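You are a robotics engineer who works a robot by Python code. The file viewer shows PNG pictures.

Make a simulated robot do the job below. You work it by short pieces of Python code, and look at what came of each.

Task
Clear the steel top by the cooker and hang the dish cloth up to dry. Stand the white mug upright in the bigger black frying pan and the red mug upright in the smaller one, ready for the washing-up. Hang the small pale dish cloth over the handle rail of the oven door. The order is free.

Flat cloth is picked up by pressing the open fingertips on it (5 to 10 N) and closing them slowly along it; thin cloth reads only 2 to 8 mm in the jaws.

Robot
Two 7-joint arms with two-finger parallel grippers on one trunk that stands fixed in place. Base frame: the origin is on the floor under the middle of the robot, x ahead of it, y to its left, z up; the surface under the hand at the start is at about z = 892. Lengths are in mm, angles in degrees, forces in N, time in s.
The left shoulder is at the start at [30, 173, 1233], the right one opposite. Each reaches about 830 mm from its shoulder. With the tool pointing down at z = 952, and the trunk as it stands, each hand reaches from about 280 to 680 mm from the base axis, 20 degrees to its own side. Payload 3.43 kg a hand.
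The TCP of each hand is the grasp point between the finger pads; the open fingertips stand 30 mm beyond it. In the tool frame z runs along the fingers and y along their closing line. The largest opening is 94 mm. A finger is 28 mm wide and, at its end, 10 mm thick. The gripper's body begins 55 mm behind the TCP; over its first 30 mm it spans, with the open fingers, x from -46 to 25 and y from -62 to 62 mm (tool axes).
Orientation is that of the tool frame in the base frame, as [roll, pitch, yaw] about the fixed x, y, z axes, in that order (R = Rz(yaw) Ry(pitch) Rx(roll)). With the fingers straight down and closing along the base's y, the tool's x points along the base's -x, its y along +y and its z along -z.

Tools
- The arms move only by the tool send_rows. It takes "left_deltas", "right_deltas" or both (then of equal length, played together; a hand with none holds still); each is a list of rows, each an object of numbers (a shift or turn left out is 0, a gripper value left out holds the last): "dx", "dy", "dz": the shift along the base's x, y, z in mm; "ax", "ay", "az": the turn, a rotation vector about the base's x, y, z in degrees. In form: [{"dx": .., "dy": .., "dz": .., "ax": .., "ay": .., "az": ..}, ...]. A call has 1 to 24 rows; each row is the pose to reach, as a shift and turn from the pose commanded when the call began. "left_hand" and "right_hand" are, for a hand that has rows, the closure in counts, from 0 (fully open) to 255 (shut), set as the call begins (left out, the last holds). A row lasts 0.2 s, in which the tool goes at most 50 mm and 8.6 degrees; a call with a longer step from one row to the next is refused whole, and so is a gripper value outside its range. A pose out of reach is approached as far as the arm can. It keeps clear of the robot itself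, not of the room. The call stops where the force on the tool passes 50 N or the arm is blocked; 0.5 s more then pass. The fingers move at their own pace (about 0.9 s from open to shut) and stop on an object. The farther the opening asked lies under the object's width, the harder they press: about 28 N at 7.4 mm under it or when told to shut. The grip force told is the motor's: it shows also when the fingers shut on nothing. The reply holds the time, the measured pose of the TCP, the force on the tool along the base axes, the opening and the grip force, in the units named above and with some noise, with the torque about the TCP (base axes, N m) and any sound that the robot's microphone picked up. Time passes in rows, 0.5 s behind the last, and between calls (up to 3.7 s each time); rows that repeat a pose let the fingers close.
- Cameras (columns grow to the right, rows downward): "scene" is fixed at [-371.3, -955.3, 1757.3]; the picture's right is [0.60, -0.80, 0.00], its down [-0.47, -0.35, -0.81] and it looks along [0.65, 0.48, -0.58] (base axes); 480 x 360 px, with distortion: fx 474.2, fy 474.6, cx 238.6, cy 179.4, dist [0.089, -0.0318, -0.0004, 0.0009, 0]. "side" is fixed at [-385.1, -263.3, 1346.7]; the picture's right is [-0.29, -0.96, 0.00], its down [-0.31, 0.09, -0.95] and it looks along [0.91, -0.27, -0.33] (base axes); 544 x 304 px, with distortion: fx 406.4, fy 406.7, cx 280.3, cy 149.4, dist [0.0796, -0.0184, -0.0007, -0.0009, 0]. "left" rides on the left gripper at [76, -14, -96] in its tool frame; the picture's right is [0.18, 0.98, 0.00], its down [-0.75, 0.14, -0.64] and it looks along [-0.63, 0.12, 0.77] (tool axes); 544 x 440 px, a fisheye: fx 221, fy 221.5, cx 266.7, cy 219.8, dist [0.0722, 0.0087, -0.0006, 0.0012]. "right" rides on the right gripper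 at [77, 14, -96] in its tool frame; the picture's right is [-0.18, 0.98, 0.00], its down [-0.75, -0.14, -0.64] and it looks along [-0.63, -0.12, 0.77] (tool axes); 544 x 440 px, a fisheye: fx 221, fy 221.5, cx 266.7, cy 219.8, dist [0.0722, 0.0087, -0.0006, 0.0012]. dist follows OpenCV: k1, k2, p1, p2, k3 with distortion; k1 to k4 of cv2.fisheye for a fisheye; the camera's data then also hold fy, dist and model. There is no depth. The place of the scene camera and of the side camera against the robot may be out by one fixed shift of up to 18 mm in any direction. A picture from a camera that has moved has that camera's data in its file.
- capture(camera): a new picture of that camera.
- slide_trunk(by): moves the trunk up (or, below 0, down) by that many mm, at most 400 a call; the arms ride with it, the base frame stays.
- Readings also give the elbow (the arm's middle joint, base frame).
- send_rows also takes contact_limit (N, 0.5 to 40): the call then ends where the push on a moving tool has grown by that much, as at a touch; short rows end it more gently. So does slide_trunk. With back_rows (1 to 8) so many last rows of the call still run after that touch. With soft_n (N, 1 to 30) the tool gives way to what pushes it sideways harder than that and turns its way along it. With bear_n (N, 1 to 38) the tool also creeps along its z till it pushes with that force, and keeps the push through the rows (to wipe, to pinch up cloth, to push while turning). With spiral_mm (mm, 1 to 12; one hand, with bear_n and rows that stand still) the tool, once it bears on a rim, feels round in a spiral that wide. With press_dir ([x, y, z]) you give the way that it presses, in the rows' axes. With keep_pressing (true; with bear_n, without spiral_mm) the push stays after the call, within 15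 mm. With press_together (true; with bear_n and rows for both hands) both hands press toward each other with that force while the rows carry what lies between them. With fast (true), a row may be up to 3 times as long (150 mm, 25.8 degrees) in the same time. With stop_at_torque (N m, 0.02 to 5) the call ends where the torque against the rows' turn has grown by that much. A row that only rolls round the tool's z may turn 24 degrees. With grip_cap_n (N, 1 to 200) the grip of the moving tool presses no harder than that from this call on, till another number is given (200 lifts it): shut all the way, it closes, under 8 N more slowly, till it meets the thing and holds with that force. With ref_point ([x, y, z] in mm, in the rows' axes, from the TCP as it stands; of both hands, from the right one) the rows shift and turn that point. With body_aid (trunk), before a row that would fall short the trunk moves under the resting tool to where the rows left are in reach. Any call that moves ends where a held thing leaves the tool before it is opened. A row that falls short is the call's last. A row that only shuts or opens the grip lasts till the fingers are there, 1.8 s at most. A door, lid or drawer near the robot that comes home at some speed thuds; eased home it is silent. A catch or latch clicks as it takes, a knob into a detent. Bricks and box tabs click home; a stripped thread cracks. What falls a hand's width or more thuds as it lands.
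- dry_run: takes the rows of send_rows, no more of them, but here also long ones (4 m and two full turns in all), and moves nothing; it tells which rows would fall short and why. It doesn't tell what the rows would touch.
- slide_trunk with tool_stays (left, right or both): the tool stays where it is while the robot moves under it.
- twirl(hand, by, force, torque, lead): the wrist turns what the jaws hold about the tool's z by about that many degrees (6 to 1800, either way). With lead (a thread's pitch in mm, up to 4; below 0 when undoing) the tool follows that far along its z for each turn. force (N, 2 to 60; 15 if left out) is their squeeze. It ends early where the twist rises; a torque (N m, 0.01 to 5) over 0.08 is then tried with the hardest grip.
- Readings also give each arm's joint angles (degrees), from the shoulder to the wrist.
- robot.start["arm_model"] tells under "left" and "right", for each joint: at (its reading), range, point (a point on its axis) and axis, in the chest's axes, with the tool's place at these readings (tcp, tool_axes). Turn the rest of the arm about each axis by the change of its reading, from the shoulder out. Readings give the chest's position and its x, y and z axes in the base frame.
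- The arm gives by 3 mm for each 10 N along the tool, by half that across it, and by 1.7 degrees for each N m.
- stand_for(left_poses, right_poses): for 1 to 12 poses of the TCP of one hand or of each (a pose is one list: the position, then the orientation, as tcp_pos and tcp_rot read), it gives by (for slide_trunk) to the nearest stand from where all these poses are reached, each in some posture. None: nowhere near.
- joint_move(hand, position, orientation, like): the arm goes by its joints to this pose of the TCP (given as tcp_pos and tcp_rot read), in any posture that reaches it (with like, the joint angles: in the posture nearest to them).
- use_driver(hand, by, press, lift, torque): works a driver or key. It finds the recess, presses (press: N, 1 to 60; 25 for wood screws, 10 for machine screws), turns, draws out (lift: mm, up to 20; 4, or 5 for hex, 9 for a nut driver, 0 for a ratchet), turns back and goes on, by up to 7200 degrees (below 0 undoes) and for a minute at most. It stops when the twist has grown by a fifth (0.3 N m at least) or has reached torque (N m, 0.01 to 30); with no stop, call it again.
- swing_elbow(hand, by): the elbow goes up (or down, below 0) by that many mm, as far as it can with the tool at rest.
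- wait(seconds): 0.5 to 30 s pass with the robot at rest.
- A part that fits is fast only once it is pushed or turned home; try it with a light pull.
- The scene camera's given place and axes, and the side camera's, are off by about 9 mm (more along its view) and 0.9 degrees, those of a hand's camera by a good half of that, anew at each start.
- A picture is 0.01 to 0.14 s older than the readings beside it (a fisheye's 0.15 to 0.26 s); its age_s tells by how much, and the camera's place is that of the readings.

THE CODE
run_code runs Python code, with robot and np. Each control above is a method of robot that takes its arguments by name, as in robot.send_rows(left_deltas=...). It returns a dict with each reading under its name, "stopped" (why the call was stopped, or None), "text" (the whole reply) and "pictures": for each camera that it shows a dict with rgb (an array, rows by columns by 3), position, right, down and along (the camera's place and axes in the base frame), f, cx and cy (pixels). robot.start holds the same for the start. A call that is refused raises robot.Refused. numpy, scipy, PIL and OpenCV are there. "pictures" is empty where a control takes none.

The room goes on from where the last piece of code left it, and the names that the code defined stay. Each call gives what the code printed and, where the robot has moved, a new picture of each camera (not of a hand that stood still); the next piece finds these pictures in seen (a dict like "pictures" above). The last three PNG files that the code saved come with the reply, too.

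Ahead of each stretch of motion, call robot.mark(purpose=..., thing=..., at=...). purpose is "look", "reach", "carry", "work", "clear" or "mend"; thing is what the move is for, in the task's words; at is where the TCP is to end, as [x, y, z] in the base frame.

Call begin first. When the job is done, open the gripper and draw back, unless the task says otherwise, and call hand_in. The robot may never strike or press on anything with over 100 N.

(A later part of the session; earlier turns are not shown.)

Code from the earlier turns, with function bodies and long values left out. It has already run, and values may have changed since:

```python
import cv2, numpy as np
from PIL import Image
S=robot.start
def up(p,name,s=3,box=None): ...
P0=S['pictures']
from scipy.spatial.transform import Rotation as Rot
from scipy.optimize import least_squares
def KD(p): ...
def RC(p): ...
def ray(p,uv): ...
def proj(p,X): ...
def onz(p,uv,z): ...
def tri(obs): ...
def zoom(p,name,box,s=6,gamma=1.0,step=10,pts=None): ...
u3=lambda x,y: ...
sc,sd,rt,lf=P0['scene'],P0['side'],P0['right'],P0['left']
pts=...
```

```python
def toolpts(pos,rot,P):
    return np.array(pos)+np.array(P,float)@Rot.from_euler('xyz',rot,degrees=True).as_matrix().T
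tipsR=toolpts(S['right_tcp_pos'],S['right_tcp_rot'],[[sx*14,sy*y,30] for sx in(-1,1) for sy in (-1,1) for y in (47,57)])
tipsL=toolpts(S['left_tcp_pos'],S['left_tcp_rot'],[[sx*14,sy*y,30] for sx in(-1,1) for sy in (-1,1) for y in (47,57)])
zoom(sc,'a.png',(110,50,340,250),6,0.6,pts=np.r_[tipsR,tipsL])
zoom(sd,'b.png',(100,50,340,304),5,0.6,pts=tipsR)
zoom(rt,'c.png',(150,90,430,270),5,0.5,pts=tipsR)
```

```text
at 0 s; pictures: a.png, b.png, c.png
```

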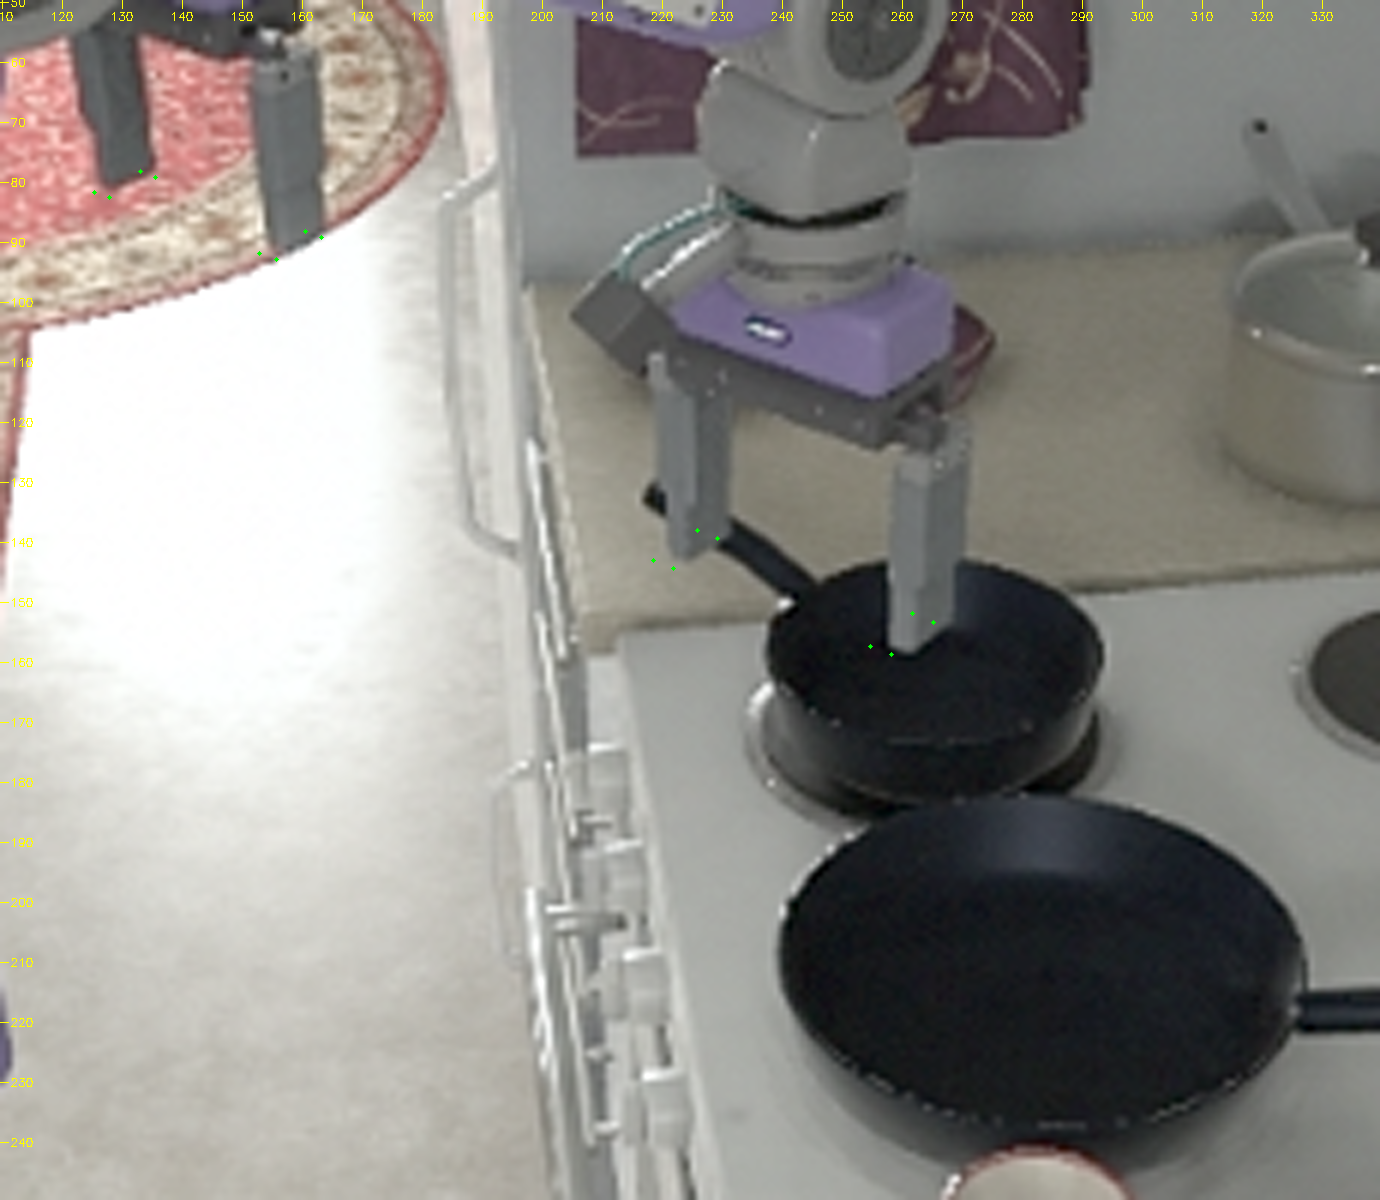

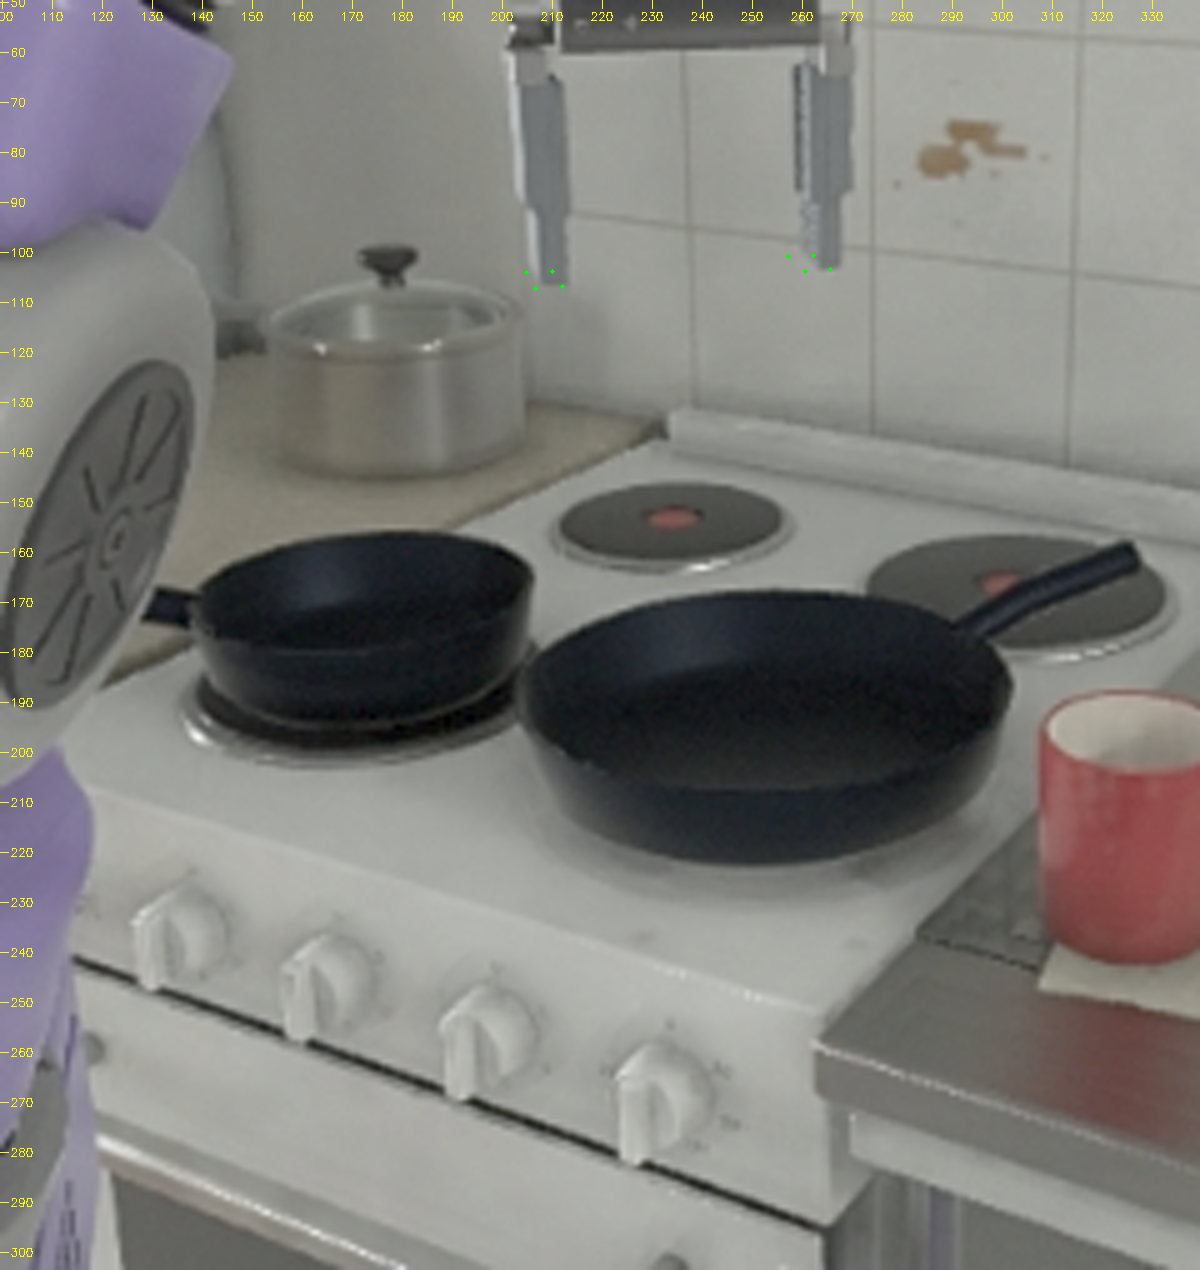

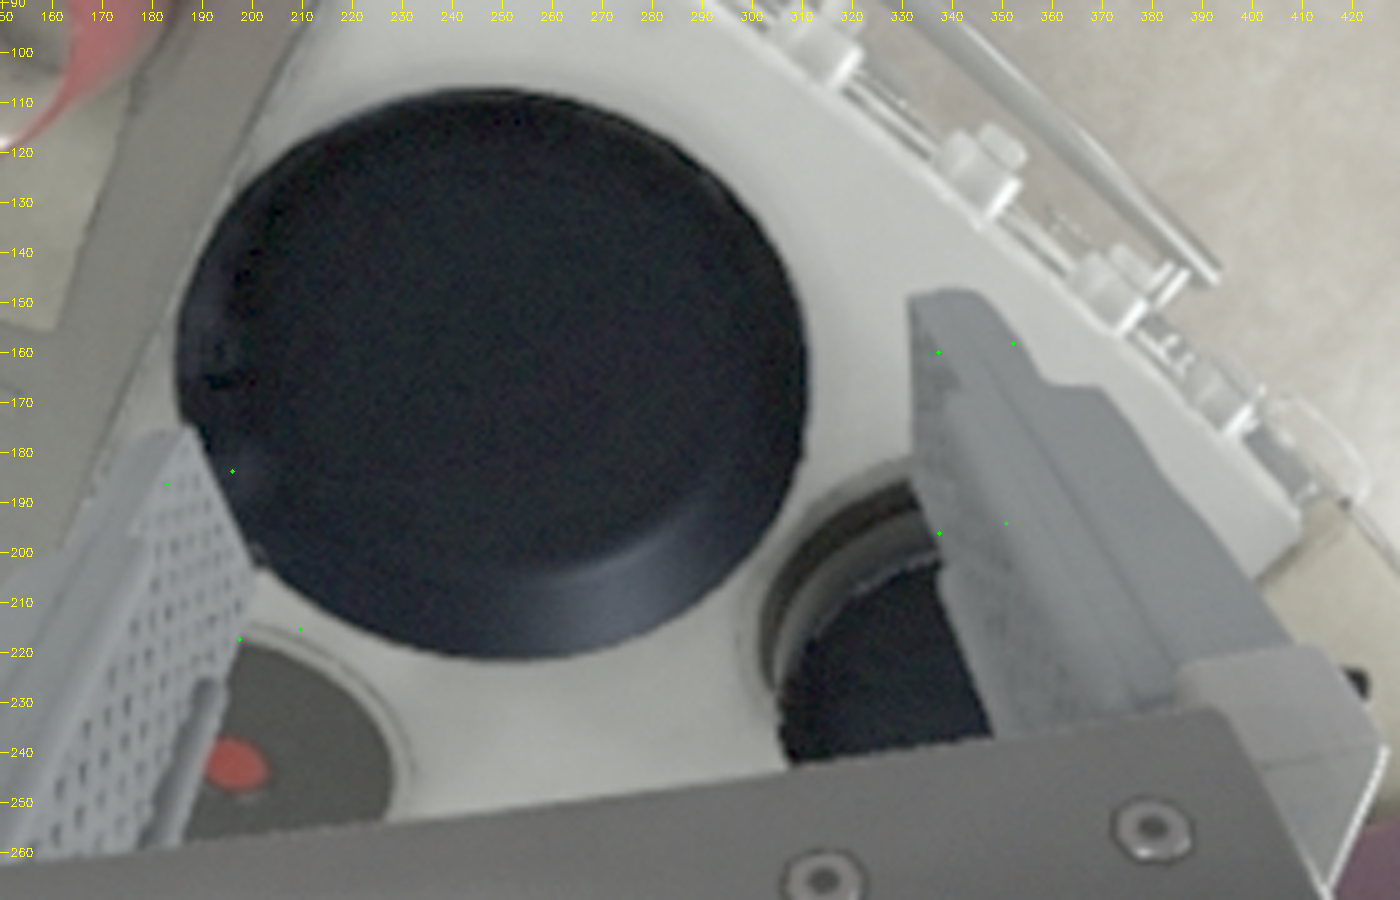

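```python
def Z(b,s): return lambda x,y:np.array([b[0]+(x+.5)/s-.5,b[1]+(y+.5)/s-.5])
c1=Z((180,200),6);d1=Z((240,160),7);r1=Z((30,10),6);r2=Z((230,20),7);d2=Z((100,50),5);c2=Z((110,50),6);l1=Z((90,0),7);r3=Z((150,90),5)
PICS={'sc':('scene',sc,None),'sd':('side',sd,None),'rt':('right',rt,(S['right_tcp_pos'],S['right_tcp_rot'])),'lf':('left',lf,(S['left_tcp_pos'],S['left_tcp_rot']))}
OBS={'A':{'sc':c1(452,476),'sd':d1(473,613),'rt':r1(939,290)},
'B':{'sc':c1(638,906),'sd':d1(1214,764),'rt':r1(356,120)},
'C':{'sc':c1(1158,768),'sd':d1(1246,412)},
'D':{'sc':c1(910,372),'rt':r1(785,879)},
'hole':{'sc':c1(1143,407),'sd':d1(832,217),'rt':r1(605,1014)},
'dotB':{'sc':c1(1208,78),'rt':r3(233,764),'lf':u3(147,547)},
'dotS':{'sc':u3(1053,490),'sd':d2(673,518),'lf':u3(329,703)},
'corner':{'sc':c1(263,388),'sd':d1(158,688),'rt':r1(1259,180)},
'step':{'sc':c1(459,366),'sd':d1(302,538),'rt':r1(1113,441)},
'sm1':{'sc':c1(316,214),'sd':d2(642,937),'rt':r2(350,515),'lf':l1(140,422)},
'sm2':{'sc':c1(430,334),'sd':d1(216,551),'rt':r1(1198,456)},
'hend':{'sc':c1(1165,132),'sd':d2(1136,555),'lf':u3(40,467)},
'hendS':{'sc':c2(650,492),'lf':u3(698,668)},
'rail1':{'rt':r2(343,200),'lf':l1(425,165)},
'rail2':{'rt':r2(1140,880),'lf':l1(1093,980)},
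'post2':{'sc':c2(620,920),'sd':d2(92,1049),'lf':l1(963,1012)},
'post1':{'sd':d2(670,1268),'lf':l1(362,308)},
'stain':{'sc':u3(1305,347),'sd':d2(943,161),'lf':u3(97,853)},
}
tR=lambda P:toolpts(S['right_tcp_pos'],S['right_tcp_rot'],P)
tL=lambda P:toolpts(S['left_tcp_pos'],S['left_tcp_rot'],P)
KNOWN=[('rt',tR([14,47,30]),r3(908,297),1.5),('rt',tR([14,-47,30]),r3(193,425),1.5),('rt',tR([-14,-47,30]),r3(257,570),2),
('sd',tR([14,52,30]),d2(555,284),.7),('sd',tR([14,-52,30]),d2(828,267),.7),
('sc',tR([14,-57,30]),c2(910,654),.7),('sc',tR([-14,-57,30]),c2(953,622),.7),('sc',tR([14,47,30]),c2(690,561),.7),
('sc',tL([14,-57,30]),c2(283,253),.7),('sc',tL([14,47,30]),c2(113,187),.7),('sc',tL([-14,47,30]),c2(156,167),.7),
('lf',tL([14,-47,30]),u3(611,474),2),('lf',tL([14,47,30]),u3(1044,549),2),('lf',tL([-14,47,30]),u3(1004,640),2)]
CIRC={'red':([300,-560,990,40],{'sc':[c1(*q) for q in[(612,246),(520,315),(722,335),(630,398),(560,262),(690,275),(550,372),(695,382)]],
   'sd':[d1(*q) for q in[(610,196),(477,252),(745,262),(620,316),(520,210),(700,215),(520,297),(710,300)]],
   'rt':[r1(*q) for q in[(665,348),(532,490),(700,664),(570,395),(565,600),(770,400),(812,520),(790,620)]]}),
 'white':([280,-720,990,40],{'sc':[c1(*q) for q in[(935,457),(842,525),(1072,560),(975,638),(880,470),(1030,490),(880,600),(1045,618)]],
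   'sd':[d1(*q) for q in[(1090,166),(970,210),(1252,242),(1130,287),(1010,177),(1200,190),(1020,263),(1220,275)]],
   'rt':[r1(*q) for q in[(205,496),(126,610),(255,767),(334,660),(150,525),(160,705),(290,540),(315,735)]]}),
 'big':([480,-480,940,120],{'sc':[c2(*q) for q in[(1040,795),(779,955),(1307,985),(1060,1127),(860,835),(1220,860),(870,1075),(1220,1095)]],
   'sd':[d2(*q) for q in[(780,590),(519,690),(1014,685),(770,790),(620,615),(900,605),(590,767),(940,757)]],
   'rt':[r3(*q) for q in[(174,370),(510,661),(810,385),(700,605),(350,622),(780,515)]],
   'lf':[u3(*q) for q in[(96,320),(250,513),(165,468),(120,225)]]}),
 'small':([650,-330,940,80],{'sc':[c2(*q) for q in[(766,640),(1104,658),(940,742),(1020,572),(840,572),(830,720),(1050,718)]],
   'sd':[d2(*q) for q in[(400,531),(536,578),(192,600),(350,651),(270,550),(490,545)]],
   'rt':[r3(*q) for q in[(780,700),(830,620),(920,565)]],
   'lf':[u3(*q) for q in[(351,575),(375,630),(375,520)]]})}
CAMS=['scene','side','right','left']
def corr(p,cam,tool,off):
    o=off[cam];q=dict(p)
    Rt=np.eye(3) if tool is None else Rot.from_euler('xyz',tool[1],degrees=True).as_matrix()
    q['position']=np.array(p['position'])+Rt@o[:3]
    dR=Rot.from_rotvec(Rt@np.radians(o[3:])).as_matrix()
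    for k in('right','down','along'): q[k]=dR@np.array(p[k])
    return q
def circres(p,uvs,c):
    X=onz(p,np.array(uvs),c[2]);d=X[:,:2]-c[:2];n=d/np.linalg.norm(d,axis=1)[:,None]
    Y=np.c_[c[:2]+n*c[3],np.full(len(n),c[2])];T=np.c_[-n[:,1],n[:,0],np.zeros(len(n))]
    a=proj(p,Y);t=proj(p,Y+T)-a;t/=np.linalg.norm(t,axis=1)[:,None];e=np.array(uvs)-a
    return e[:,0]*t[:,1]-e[:,1]*t[:,0]
def BA(verbose=True,extra=None):
    names=list(OBS);cn=list(CIRC)
    x0=np.r_[np.zeros(24),np.concatenate([tri([(PICS[k][1],uv) for k,uv in OBS[n].items()])[0] for n in names]),np.concatenate([CIRC[c][0] for c in cn])]
    def un(x):
        off={c:x[6*i:6*i+6] for i,c in enumerate(CAMS)}
        return off,{n:x[24+3*i:27+3*i] for i,n in enumerate(names)},{n:x[24+3*len(names)+4*i:28+3*len(names)+4*i] for i,n in enumerate(cn)}
    def f(x,pr=False):
        off,X,C=un(x);pc={k:corr(v[1],v[0],v[2],off) for k,v in PICS.items()};r=[]
        for c in CAMS:
            s=[8,8,8,.6,.6,.6] if c in('scene','side') else [3.5,3.5,3.5,.4,.4,.4]
            r+=list(off[c]/s)
        for n in names:
            for k,uv in OBS[n].items():
                e=proj(pc[k],X[n])-uv;r+=list(e/.6)
                if pr and abs(e).max()>1.2: print('res',n,k,e)
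        for k,Pk,uv,s in KNOWN:
            e=proj(pc[k],Pk)-uv;r+=list(e/s)
            if pr and abs(e).max()>1.2: print('known',k,e)
        for n in cn:
            for k,uvs in CIRC[n][1].items():
                e=circres(pc[k],uvs,C[n]);r+=list(e/.8)
                if pr and abs(e).max()>1.5: print('circ',n,k,e)
        if extra: r+=list(extra(X,C))
        return np.array(r)
    so=least_squares(f,x0,loss='soft_l1',x_scale='jac');f(so.x,verbose)
    return un(so.x)
OFF,X,C=BA()
for d in(OFF,X,C):
    for k,v in d.items(): print(k,v)
```

```text
known rt [1.5 3.3]
known lf [-1.7  1.4]
circ big lf [ 1.3 -0.1  1.6 -0.9]
scene [ 4.2 15.5 -5.2 -0.3  0.  -0.1]
side [12.9  0.5 -3.4 -0.1  0.1  0. ]
right [-6.9  4.6 -1.6  0.3 -0.2  0.2]
left [-3.6 -7.   1.  -0.2 -0.2  0.1]
A [ 279.4 -512.6  900.8]
B [ 162.6 -671.3  900. ]
C [ 319.3 -788.2  901.2]
D [ 438.5 -629.8  900.2]
hole [ 464.  -716.7  914. ]
dotB [ 691.9 -651.1  897.6]
dotS [ 866.3 -476.   899.6]
corner [ 274.4 -420.7  897. ]
step [ 333.8 -478.2  897.8]
sm1 [ 375.4 -372.7  891.7]
sm2 [ 344.6 -455.7  892.2]
hend [ 571.9 -672.9  960.2]
hendS [685.8 -79.2 962.6]
rail1 [ 294.4 -354.5  746.9]
rail2 [566.7 -79.7 755.3]
post2 [ 590.1 -128.8  747.7]
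post1 [ 343.2 -374.1  751.4]
stain [ 911.8 -672.1 1114.1]
red [ 313.1 -564.5  989.1   38.2]
white [ 291.7 -712.8  989.1   39. ]
big [ 492.1 -453.2  948.2  115.3]
small [ 670.3 -277.9  947.6   86.2]
at 0 s; pictures: none, as the robot has not moved
```

```python
PC={k:corr(v[1],v[0],v[2],OFF) for k,v in PICS.items()}
for nm,o in {'red':[(PC['sc'],c1(795,352)),(PC['rt'],r1(636,712))],'white':[(PC['sc'],c1(1138,565)),(PC['rt'],r1(247,798))]}.items():
    h,e=tri(o);d=h[:2]-C[nm][:2];print(nm,h,e,np.degrees(np.arctan2(d[1],d[0])),np.linalg.norm(d))
# knobs
kn=[(d2(622,1078),l1(250,272)),(d2(446,1020),l1(438,490)),(d2(287,968),l1(630,705))]
U=np.array([np.cos(np.radians(45.2)),np.sin(np.radians(45.2)),0]);N=np.array([-U[1],U[0],0]);ZZ=np.array([0,0,1.])
def unz(p): p=np.array(p);return np.array([p@U,p@N,p[2]])
def W(u,n,z): return u*U+n*N+z*ZZ
for k,v in X.items(): print(k,unz(v))
for nm,o in {'k2top':[(PC['sd'],d2(455,1015)),(PC['rt'],r2(625,495)),(PC['lf'],l1(445,488))],'k2bot':[(PC['sd'],d2(455,1098)),(PC['lf'],l1(497,470))],'k3top':[(PC['sd'],d2(295,965)),(PC['rt'],r2(850,680)),(PC['lf'],l1(635,703))]}.items():
    h,e=tri(o);print(nm,unz(h),e)
def Rtool(az,tilt):
    # fingers lean toward azimuth az by tilt from straight down; camera on the near side
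    R0=np.diag([-1.,1,-1])
    return Rot.from_euler('z',az,degrees=True).as_matrix()@Rot.from_euler('y',-tilt,degrees=True).as_matrix()@R0
def eul(R): return Rot.from_matrix(R).as_euler('xyz',degrees=True)
print(Rtool(0,30).round(2).tolist())
for t in (0,15,25,35):
    for nm,p,az in [('white',[292,-713,968],-50),('red',[313,-564,968],-50),('small',[670,-278,972],-15),('big',[492,-453,972],-40)]:
        r=robot.stand_for(right_poses=[list(map(float,p))+list(map(float,eul(Rtool(az,t))))])
        print(t,nm,r.get('by'),r['text'][:150])
```

```text
red [ 360.  -613.2  964.7] [array([-0.4,  0.2]), array([-0.2,  0.6])] -46.142248208199504 67.63276356404835
white [ 337.1 -760.7  969.4] [array([-0.4,  0.3]), array([-0.2,  0.6])] -46.549676777350946 66.0948242127863
A [-166.8 -559.4  900.8]
B [-361.8 -588.4  900. ]
C [-334.3 -782.   901.2]
D [-137.9 -754.9  900.2]
hole [-181.7 -834.2  914. ]
dotB [  25.6 -949.7  897.6]
dotS [ 272.6 -950.1  899.6]
corner [-105.2 -491.1  897. ]
step [-104.2 -573.8  897.8]
sm1 [   0.  -528.9  891.7]
sm2 [ -80.5 -565.6  892.2]
hend [ -74.5 -880.   960.2]
hendS [ 427.1 -542.4  962.6]
rail1 [ -44.1 -458.7  746.9]
rail2 [ 342.8 -458.3  755.3]
post2 [ 324.4 -509.5  747.7]
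post1 [ -23.6 -507.1  751.4]
stain [  165.6 -1120.6  1114.1]
k2top [  67.3 -486.4  855.2] [array([0.1, 1.2]), array([1.6, 3.2]), array([-1.1, -2.4])]
k2bot [  70.5 -486.2  816.6] [array([-0.,  0.]), array([-0.1,  0. ])]
k3top [ 155.3 -485.6  854.1] [array([0.2, 1.2]), array([1.5, 3.4]), array([-0.7, -2.6])]
[[-0.87, 0.0, 0.5], [0.0, 1.0, 0.0], [-0.5, 0.0, -0.87]]
0 white None by: None
0 red 0.0 by: 0.0
0 small None by: None
0 big 0.0 by: 0.0
15 white 0.0 by: 0.0
15 red 0.0 by: 0.0
15 small None by: None
15 big 0.0 by: 0.0
25 white -100.0 by: -100.0
25 red 0.0 by: 0.0
25 small 0.0 by: 0.0
25 big 0.0 by: 0.0
35 white 0.0 by: 0.0
35 red 0.0 by: 0.0
35 small -100.0 by: -100.0
35 big 0.0 by: 0.0
at 0 s; pictures: scene, side
```

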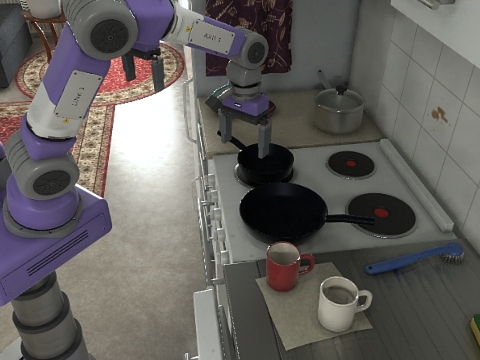

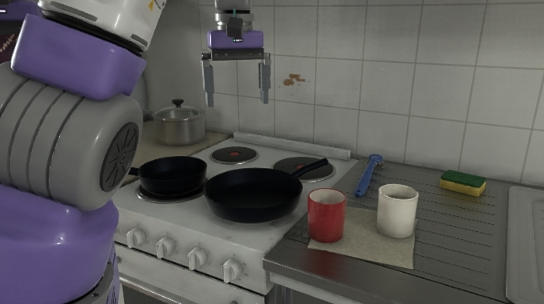

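```python
from scipy.interpolate import PchipInterpolator
from scipy.spatial.transform import Slerp
CUR={h:(np.array(S[h+'_tcp_pos'],float),Rot.from_euler('xyz',S[h+'_tcp_rot'],degrees=True).as_matrix()) for h in('left','right')}
LAST=S
def path(p0,R0,wps,v=40,w=7,ease=2.5,nmin=2):
    Ps=np.array([p0]+[np.array(p,float) for p,R in wps]);Rs=[R0]+[R for p,R in wps]
    rv=np.array([Rot.from_matrix(R@R0.T).as_rotvec(degrees=True) for R in Rs])
    seg=np.maximum(np.linalg.norm(np.diff(Ps,axis=0),axis=1)/v,np.linalg.norm(np.diff(rv,axis=0),axis=1)/w)+1e-6
    s=np.r_[0,np.cumsum(seg)];f=PchipInterpolator(s,np.c_[Ps-p0,rv])
    ss=np.linspace(0,s[-1],400);Q=f(ss)
    d=np.maximum(np.linalg.norm(np.diff(Q[:,:3],axis=0),axis=1)/v,np.linalg.norm(np.diff(Q[:,3:],axis=0),axis=1)/w)+1e-9
    L=np.r_[0,np.cumsum(d)]
    n=max(nmin,int(np.ceil(L[-1]+ease)))
    t=np.linspace(0,n,n*50+1);vel=np.clip(np.minimum(t,n-t)/max(ease,1e-3),0,1) if ease>0 else np.ones_like(t)
    pos=np.r_[0,np.cumsum((vel[1:]+vel[:-1])/2)];pos=pos/pos[-1]*L[-1]
    q=f(np.interp(pos[50::50],L,ss))
    return [dict(zip(('dx','dy','dz','ax','ay','az'),map(lambda a:round(float(a),2),r))) for r in q]
def meas(r,h): return np.array(r[h+'_tcp_pos'],float),Rot.from_euler('xyz',r[h+'_tcp_rot'],degrees=True).as_matrix()
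def show(r,h='right'):
    print('t',r['clock'],'stopped',r['stopped'],'pos',r[h+'_tcp_pos'],'unz',unz(r[h+'_tcp_pos']),'rot',r[h+'_tcp_rot'],'F',r[h+'_ft_force'],'T',r[h+'_ft_torque'],'w',r[h+'_grip_width'],'gf',r[h+'_finger_force'],'J',r[h+'_joint angles'],'elb',r[h+'_elbow'])
def go(wps,h='right',grip=None,v=40,w=7,ease=2.5,hold=0,dry=False,**kw):
    global LAST
    p0,R0=CUR[h];rows=path(p0,R0,wps,v,w,ease);rows+= [rows[-1]]*hold
    if dry:
        r=robot.dry_run(**{h+'_deltas':rows});print(len(rows),r['text']);return r
    a={h+'_deltas':rows}
    if grip is not None: a[h+'_hand']=int(grip)
    r=robot.send_rows(**a,**kw);LAST=r
    pm,Rm=meas(r,h)
    if r['stopped'] or 'bear_n' in kw or np.linalg.norm(pm-wps[-1][0])>5: CUR[h]=(pm,Rm);print(r['text'])
    else: CUR[h]=(np.array(wps[-1][0],float),wps[-1][1])
    show(r,h);return r
def drylong(wps,h='right'):
    p0,R0=CUR[h]
    rows=[dict(zip(('dx','dy','dz','ax','ay','az'),map(float,np.r_[np.array(p)-p0,Rot.from_matrix(R@R0.T).as_rotvec(degrees=True)]))) for p,R in wps]
    r=robot.dry_run(**{h+'_deltas':rows});print(r['text']);return r
for t in (25,30,35):
    Rg=Rtool(-46,t);g=np.array([313.1,-564.5,966]);Rp=Rtool(-12,t)
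    print('tilt',t)
    drylong([(g-Rg[:,2]*100,Rg),(g,Rg),(g+[0,0,90],Rg),([670,-278,1055],Rp),([670,-278,965],Rp),(np.array([670,-278,965])-Rp[:,2]*100,Rp),(np.array([292,-713,966])-Rg[:,2]*100,Rg),([292,-713,966],Rg),([292,-713,1050],Rg),([492,-453,1050],Rtool(-40,t)),([492,-453,965],Rtool(-40,t))])
```

```text
tilt 25
every row is in reach
tilt 30
every row is in reach
tilt 35
every row is in reach
at 0 s; pictures: scene, side
```

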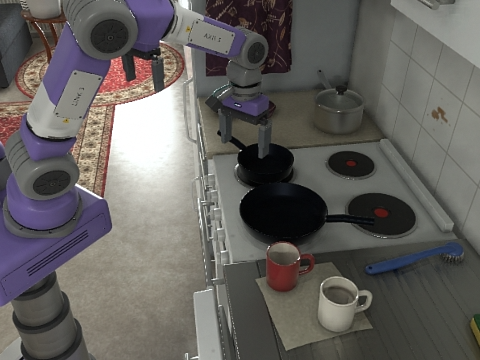

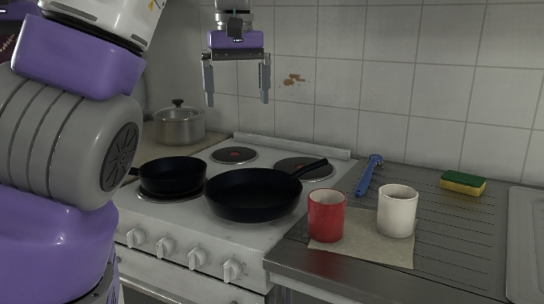

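```python
Rg=Rtool(-46,30);g=np.array([313.1,-564.5,964])
pre=g-Rg[:,2]*90
robot.mark(purpose='reach',thing='red mug',at=list(map(float,g)))
r=go([(pre,Rg)],grip=0)
def cap(cam):
    r=robot.capture(camera=cam);p=r['pictures'][cam]
    tool=(r[cam+'_tcp_pos'],r[cam+'_tcp_rot']) if cam in('left','right') and cam+'_tcp_pos' in r else ((LAST[cam+'_tcp_pos'],LAST[cam+'_tcp_rot']) if cam in('left','right') else None)
    return (cam,p,tool)
def cc(e): return corr(e[1],e[0],e[2],OFF)
def circ(c,n=36,z=None): 
    a=np.linspace(0,2*np.pi,n,endpoint=False);return np.c_[c[0]+c[3]*np.cos(a),c[1]+c[3]*np.sin(a),np.full(n,c[2] if z is None else z)]
PICS['r1']=cap('right');PICS['sd1']=cap('side');PICS['sc1']=cap('scene')
tips=lambda r,w=47,h='right':toolpts(r[h+'_tcp_pos'],r[h+'_tcp_rot'],[[sx*14,sy*y,30] for sx in(-1,1) for sy in (-1,1) for y in (w,w+10)])
zoom(cc(PICS['r1']),'a.png',(100,60,440,300),4,0.8,step=20,pts=np.r_[circ(C['red']),circ(C['white']),circ(C['big']),[X[k] for k in 'ABCD'],tips(r)])
zoom(cc(PICS['sd1']),'b.png',(240,100,440,260),6,0.8,pts=np.r_[circ(C['red']),tips(r)])
```

```text
t 2.7 stopped None pos [282.3, -533.7, 1041.5] unz [-179.8 -576.4 1041.5] rot [180.0, 29.9, 134.3] F [-0.4, -0.5, 1.3] T [-0.03, -0.02, -0.05] w 94.0 gf 0.1 J [30.3, 17.2, -29.8, 127.5, -25.6, -9.9, 13.5] elb [127.6, -350.8, 1486.7]
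at 3 s; pictures: scene, right, side, a.png, b.png
```

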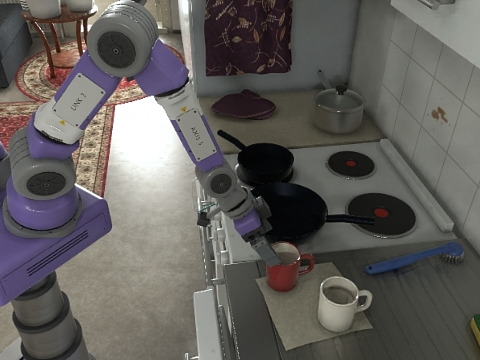

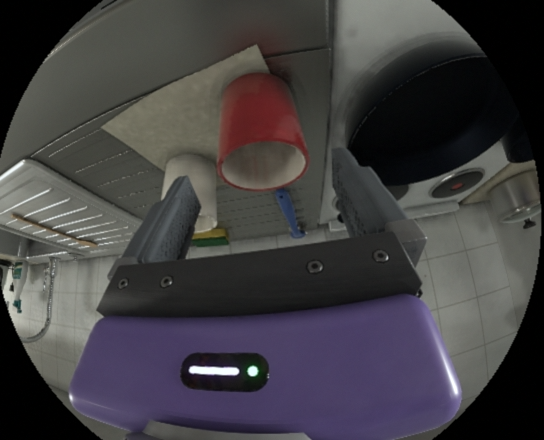

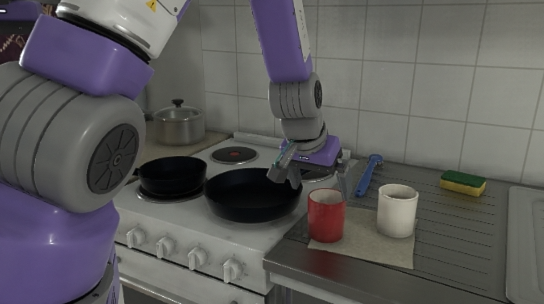

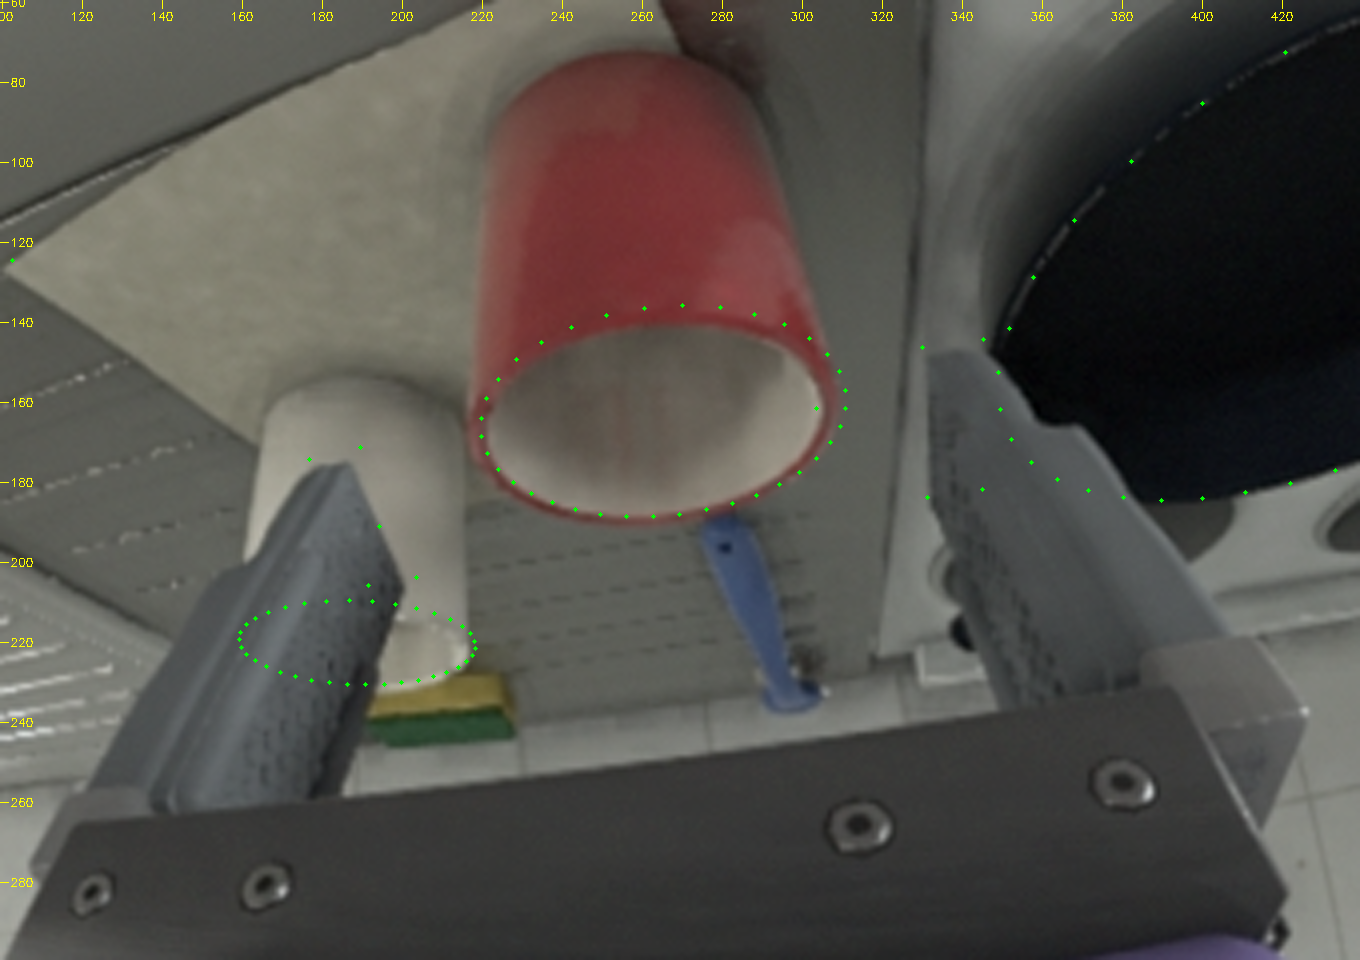

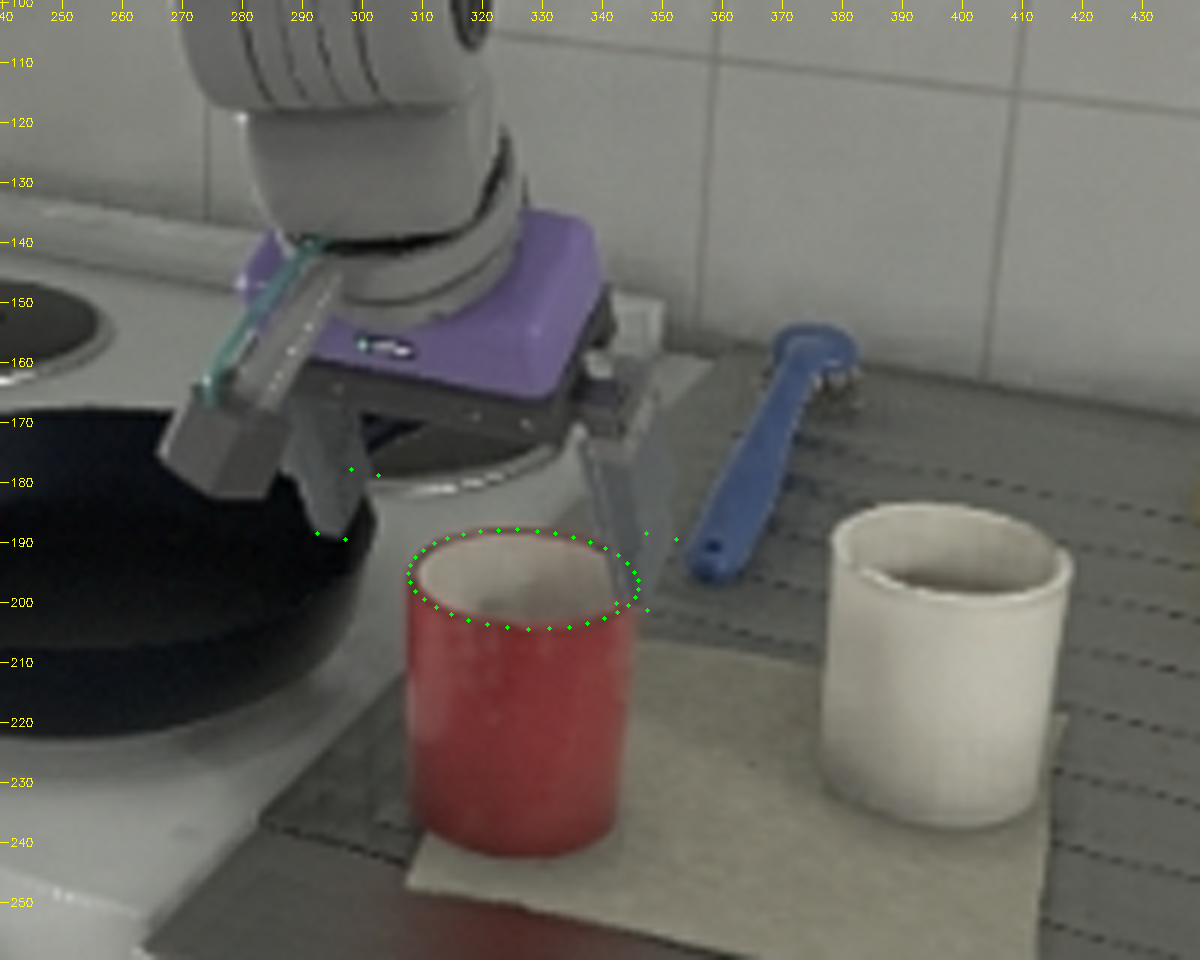

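```python
q1=Z((100,60),4)
OBS['B']['r1']=q1(5,268);OBS['hole']['r1']=q1(725,547);OBS['A']['r1']=np.array([257.5,44.]);OBS['step']['r1']=np.array([330.,47.5])
CIRC['red'][1]['r1']=[q1(*q) for q in[(468,430),(620,524),(838,400),(680,313),(530,502),(770,493),(560,338),(790,331)]]
CIRC['white'][1]['r1']=[q1(*q) for q in[(472,650),(400,690),(450,677)]]
KNOWN+=[('sd1',toolpts(r['right_tcp_pos'],r['right_tcp_rot'],[14,52,30]),Z((240,100),6)(328,535),1.)]
OFF,X,C=BA()
for d in(OFF,C):
    for k,v in d.items(): print(k,v)
for k in ('A','B','C','D','rail1','rail2','post1','post2','dotB','dotS','corner'): print(k,X[k],unz(X[k]))
```

```text
known rt [2.  3.8]
known lf [-1.6  1.5]
circ big lf [ 1.2 -0.2  1.5 -1. ]
scene [ 5.2 16.9 -3.3 -0.3  0.2 -0.2]
side [13.   1.5 -1.6 -0.2  0.2 -0. ]
right [-6.4  5.1 -2.4  0.4 -0.   0.3]
left [-3.7 -6.7  0.6 -0.1 -0.   0.2]
red [ 311.1 -564.7  990.6   38.3]
white [ 289.8 -712.7  991.    39. ]
big [ 490.  -453.6  949.2  115.1]
small [ 668.4 -278.8  947.8   86. ]
A [ 277.7 -512.5  902.1] [-168.  -558.2  902.1]
B [ 160.1 -671.1  902.6] [-363.4 -586.5  902.6]
C [ 316.9 -788.1  903.2] [-335.9 -780.2  903.2]
D [ 436.3 -630.   901.4] [-139.6 -753.5  901.4]
rail1 [ 292.2 -355.2  747.9] [ -46.2 -457.6  747.9]
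rail2 [564.8 -80.8 755. ] [ 340.6 -457.7  755. ]
post1 [ 341.  -374.8  752.7] [ -25.7 -506.   752.7]
post2 [ 588.  -130.1  748.1] [ 322.1 -508.9  748.1]
dotB [ 689.3 -651.5  898.3] [  23.4 -948.2  898.3]
dotS [ 863.6 -476.9  899.8] [ 270.1 -948.8  899.8]
corner [ 272.6 -421.   898.5] [-106.7 -490.1  898.5]
at 3 s; pictures: none, as the robot has not moved
```

```python
g=np.array([311.3,-564.8,965])
robot.mark(purpose='reach',thing='red mug',at=list(map(float,g)))
r=go([(g,Rg)],v=25,ease=2)
r=go([(g,Rg)],grip=255,ease=0,hold=2,grip_cap_n=25)
```

```text
t 4.4 stopped None pos [312.2, -567.3, 963.0] unz [-182.6 -621.3  963. ] rot [-179.9, 29.9, 134.4] F [0.4, 0.9, 0.5] T [0.0, -0.01, -0.02] w 94.0 gf 0.2 J [39.0, 34.0, -23.0, 115.1, -26.9, -15.1, 17.7] elb [181.2, -392.4, 1420.3]
t 6.0 stopped None pos [311.7, -567.4, 963.1] unz [-183.  -621.   963.1] rot [-179.8, 29.9, 134.2] F [1.0, 0.0, -0.9] T [0.0, 0.03, 0.03] w 80.2 gf 24.9 J [39.0, 34.0, -23.1, 115.1, -26.7, -15.1, 17.7] elb [181.2, -392.4, 1420.3]
at 6 s; pictures: scene, right, side
```

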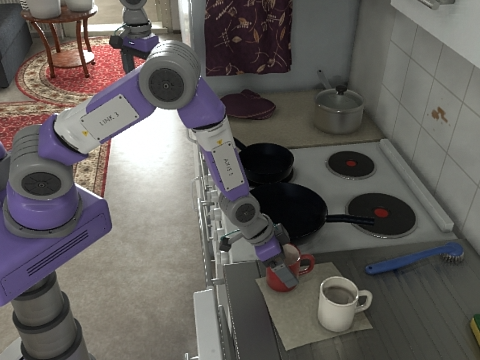

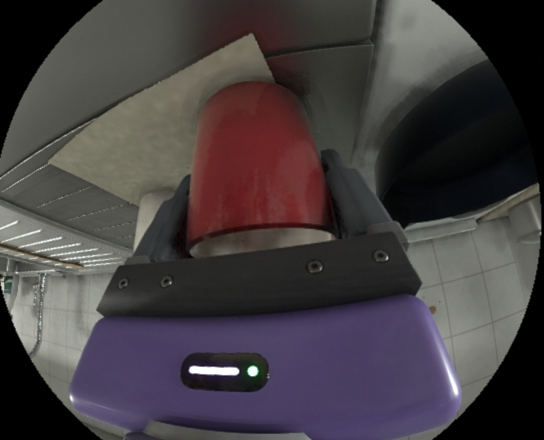

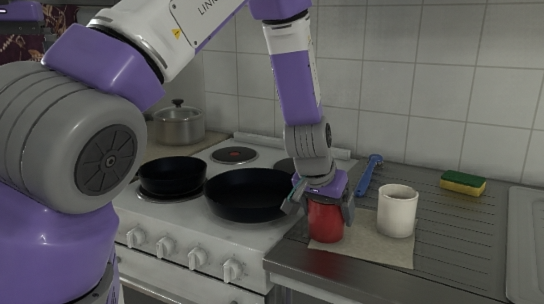

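```python
Rp=Rtool(-14,30);ps=np.array([667.5,-279,965])
robot.mark(purpose='carry',thing='red mug',at=list(map(float,ps)))
wps=[(g+[0,0,45],Rg),(g+[30,25,88],Rtool(-44,30)),([490,-420,1062],Rtool(-30,30)),(ps+[-25,-20,88],Rtool(-16,30)),(ps+[0,0,55],Rp),(ps+[0,0,20],Rp)]
r=go(wps,v=34,ease=3)
e=cap('right');zoom(cc(e),'a.png',(100,0,440,280),4,0.55,step=20,pts=circ(C['small']))
e=cap('side');zoom(cc(e),'b.png',(100,100,260,220),7,0.6,pts=circ(C['small']))
e=cap('scene');zoom(cc(e),'c.png',(190,90,330,210),7,0.6,pts=circ(C['small']))
```

```text
t 10.4 stopped None pos [668.8, -281.0, 986.2] unz [ 271.9 -672.6  986.2] rot [179.9, 30.3, 166.2] F [-0.4, 0.4, -3.4] T [0.02, 0.05, 0.0] w 80.2 gf 24.6 J [-0.1, 62.0, -20.0, 70.2, -15.2, 16.3, 17.6] elb [330.5, -226.2, 1343.2]
at 10 s; pictures: scene, right, side, a.png, b.png, c.png
```

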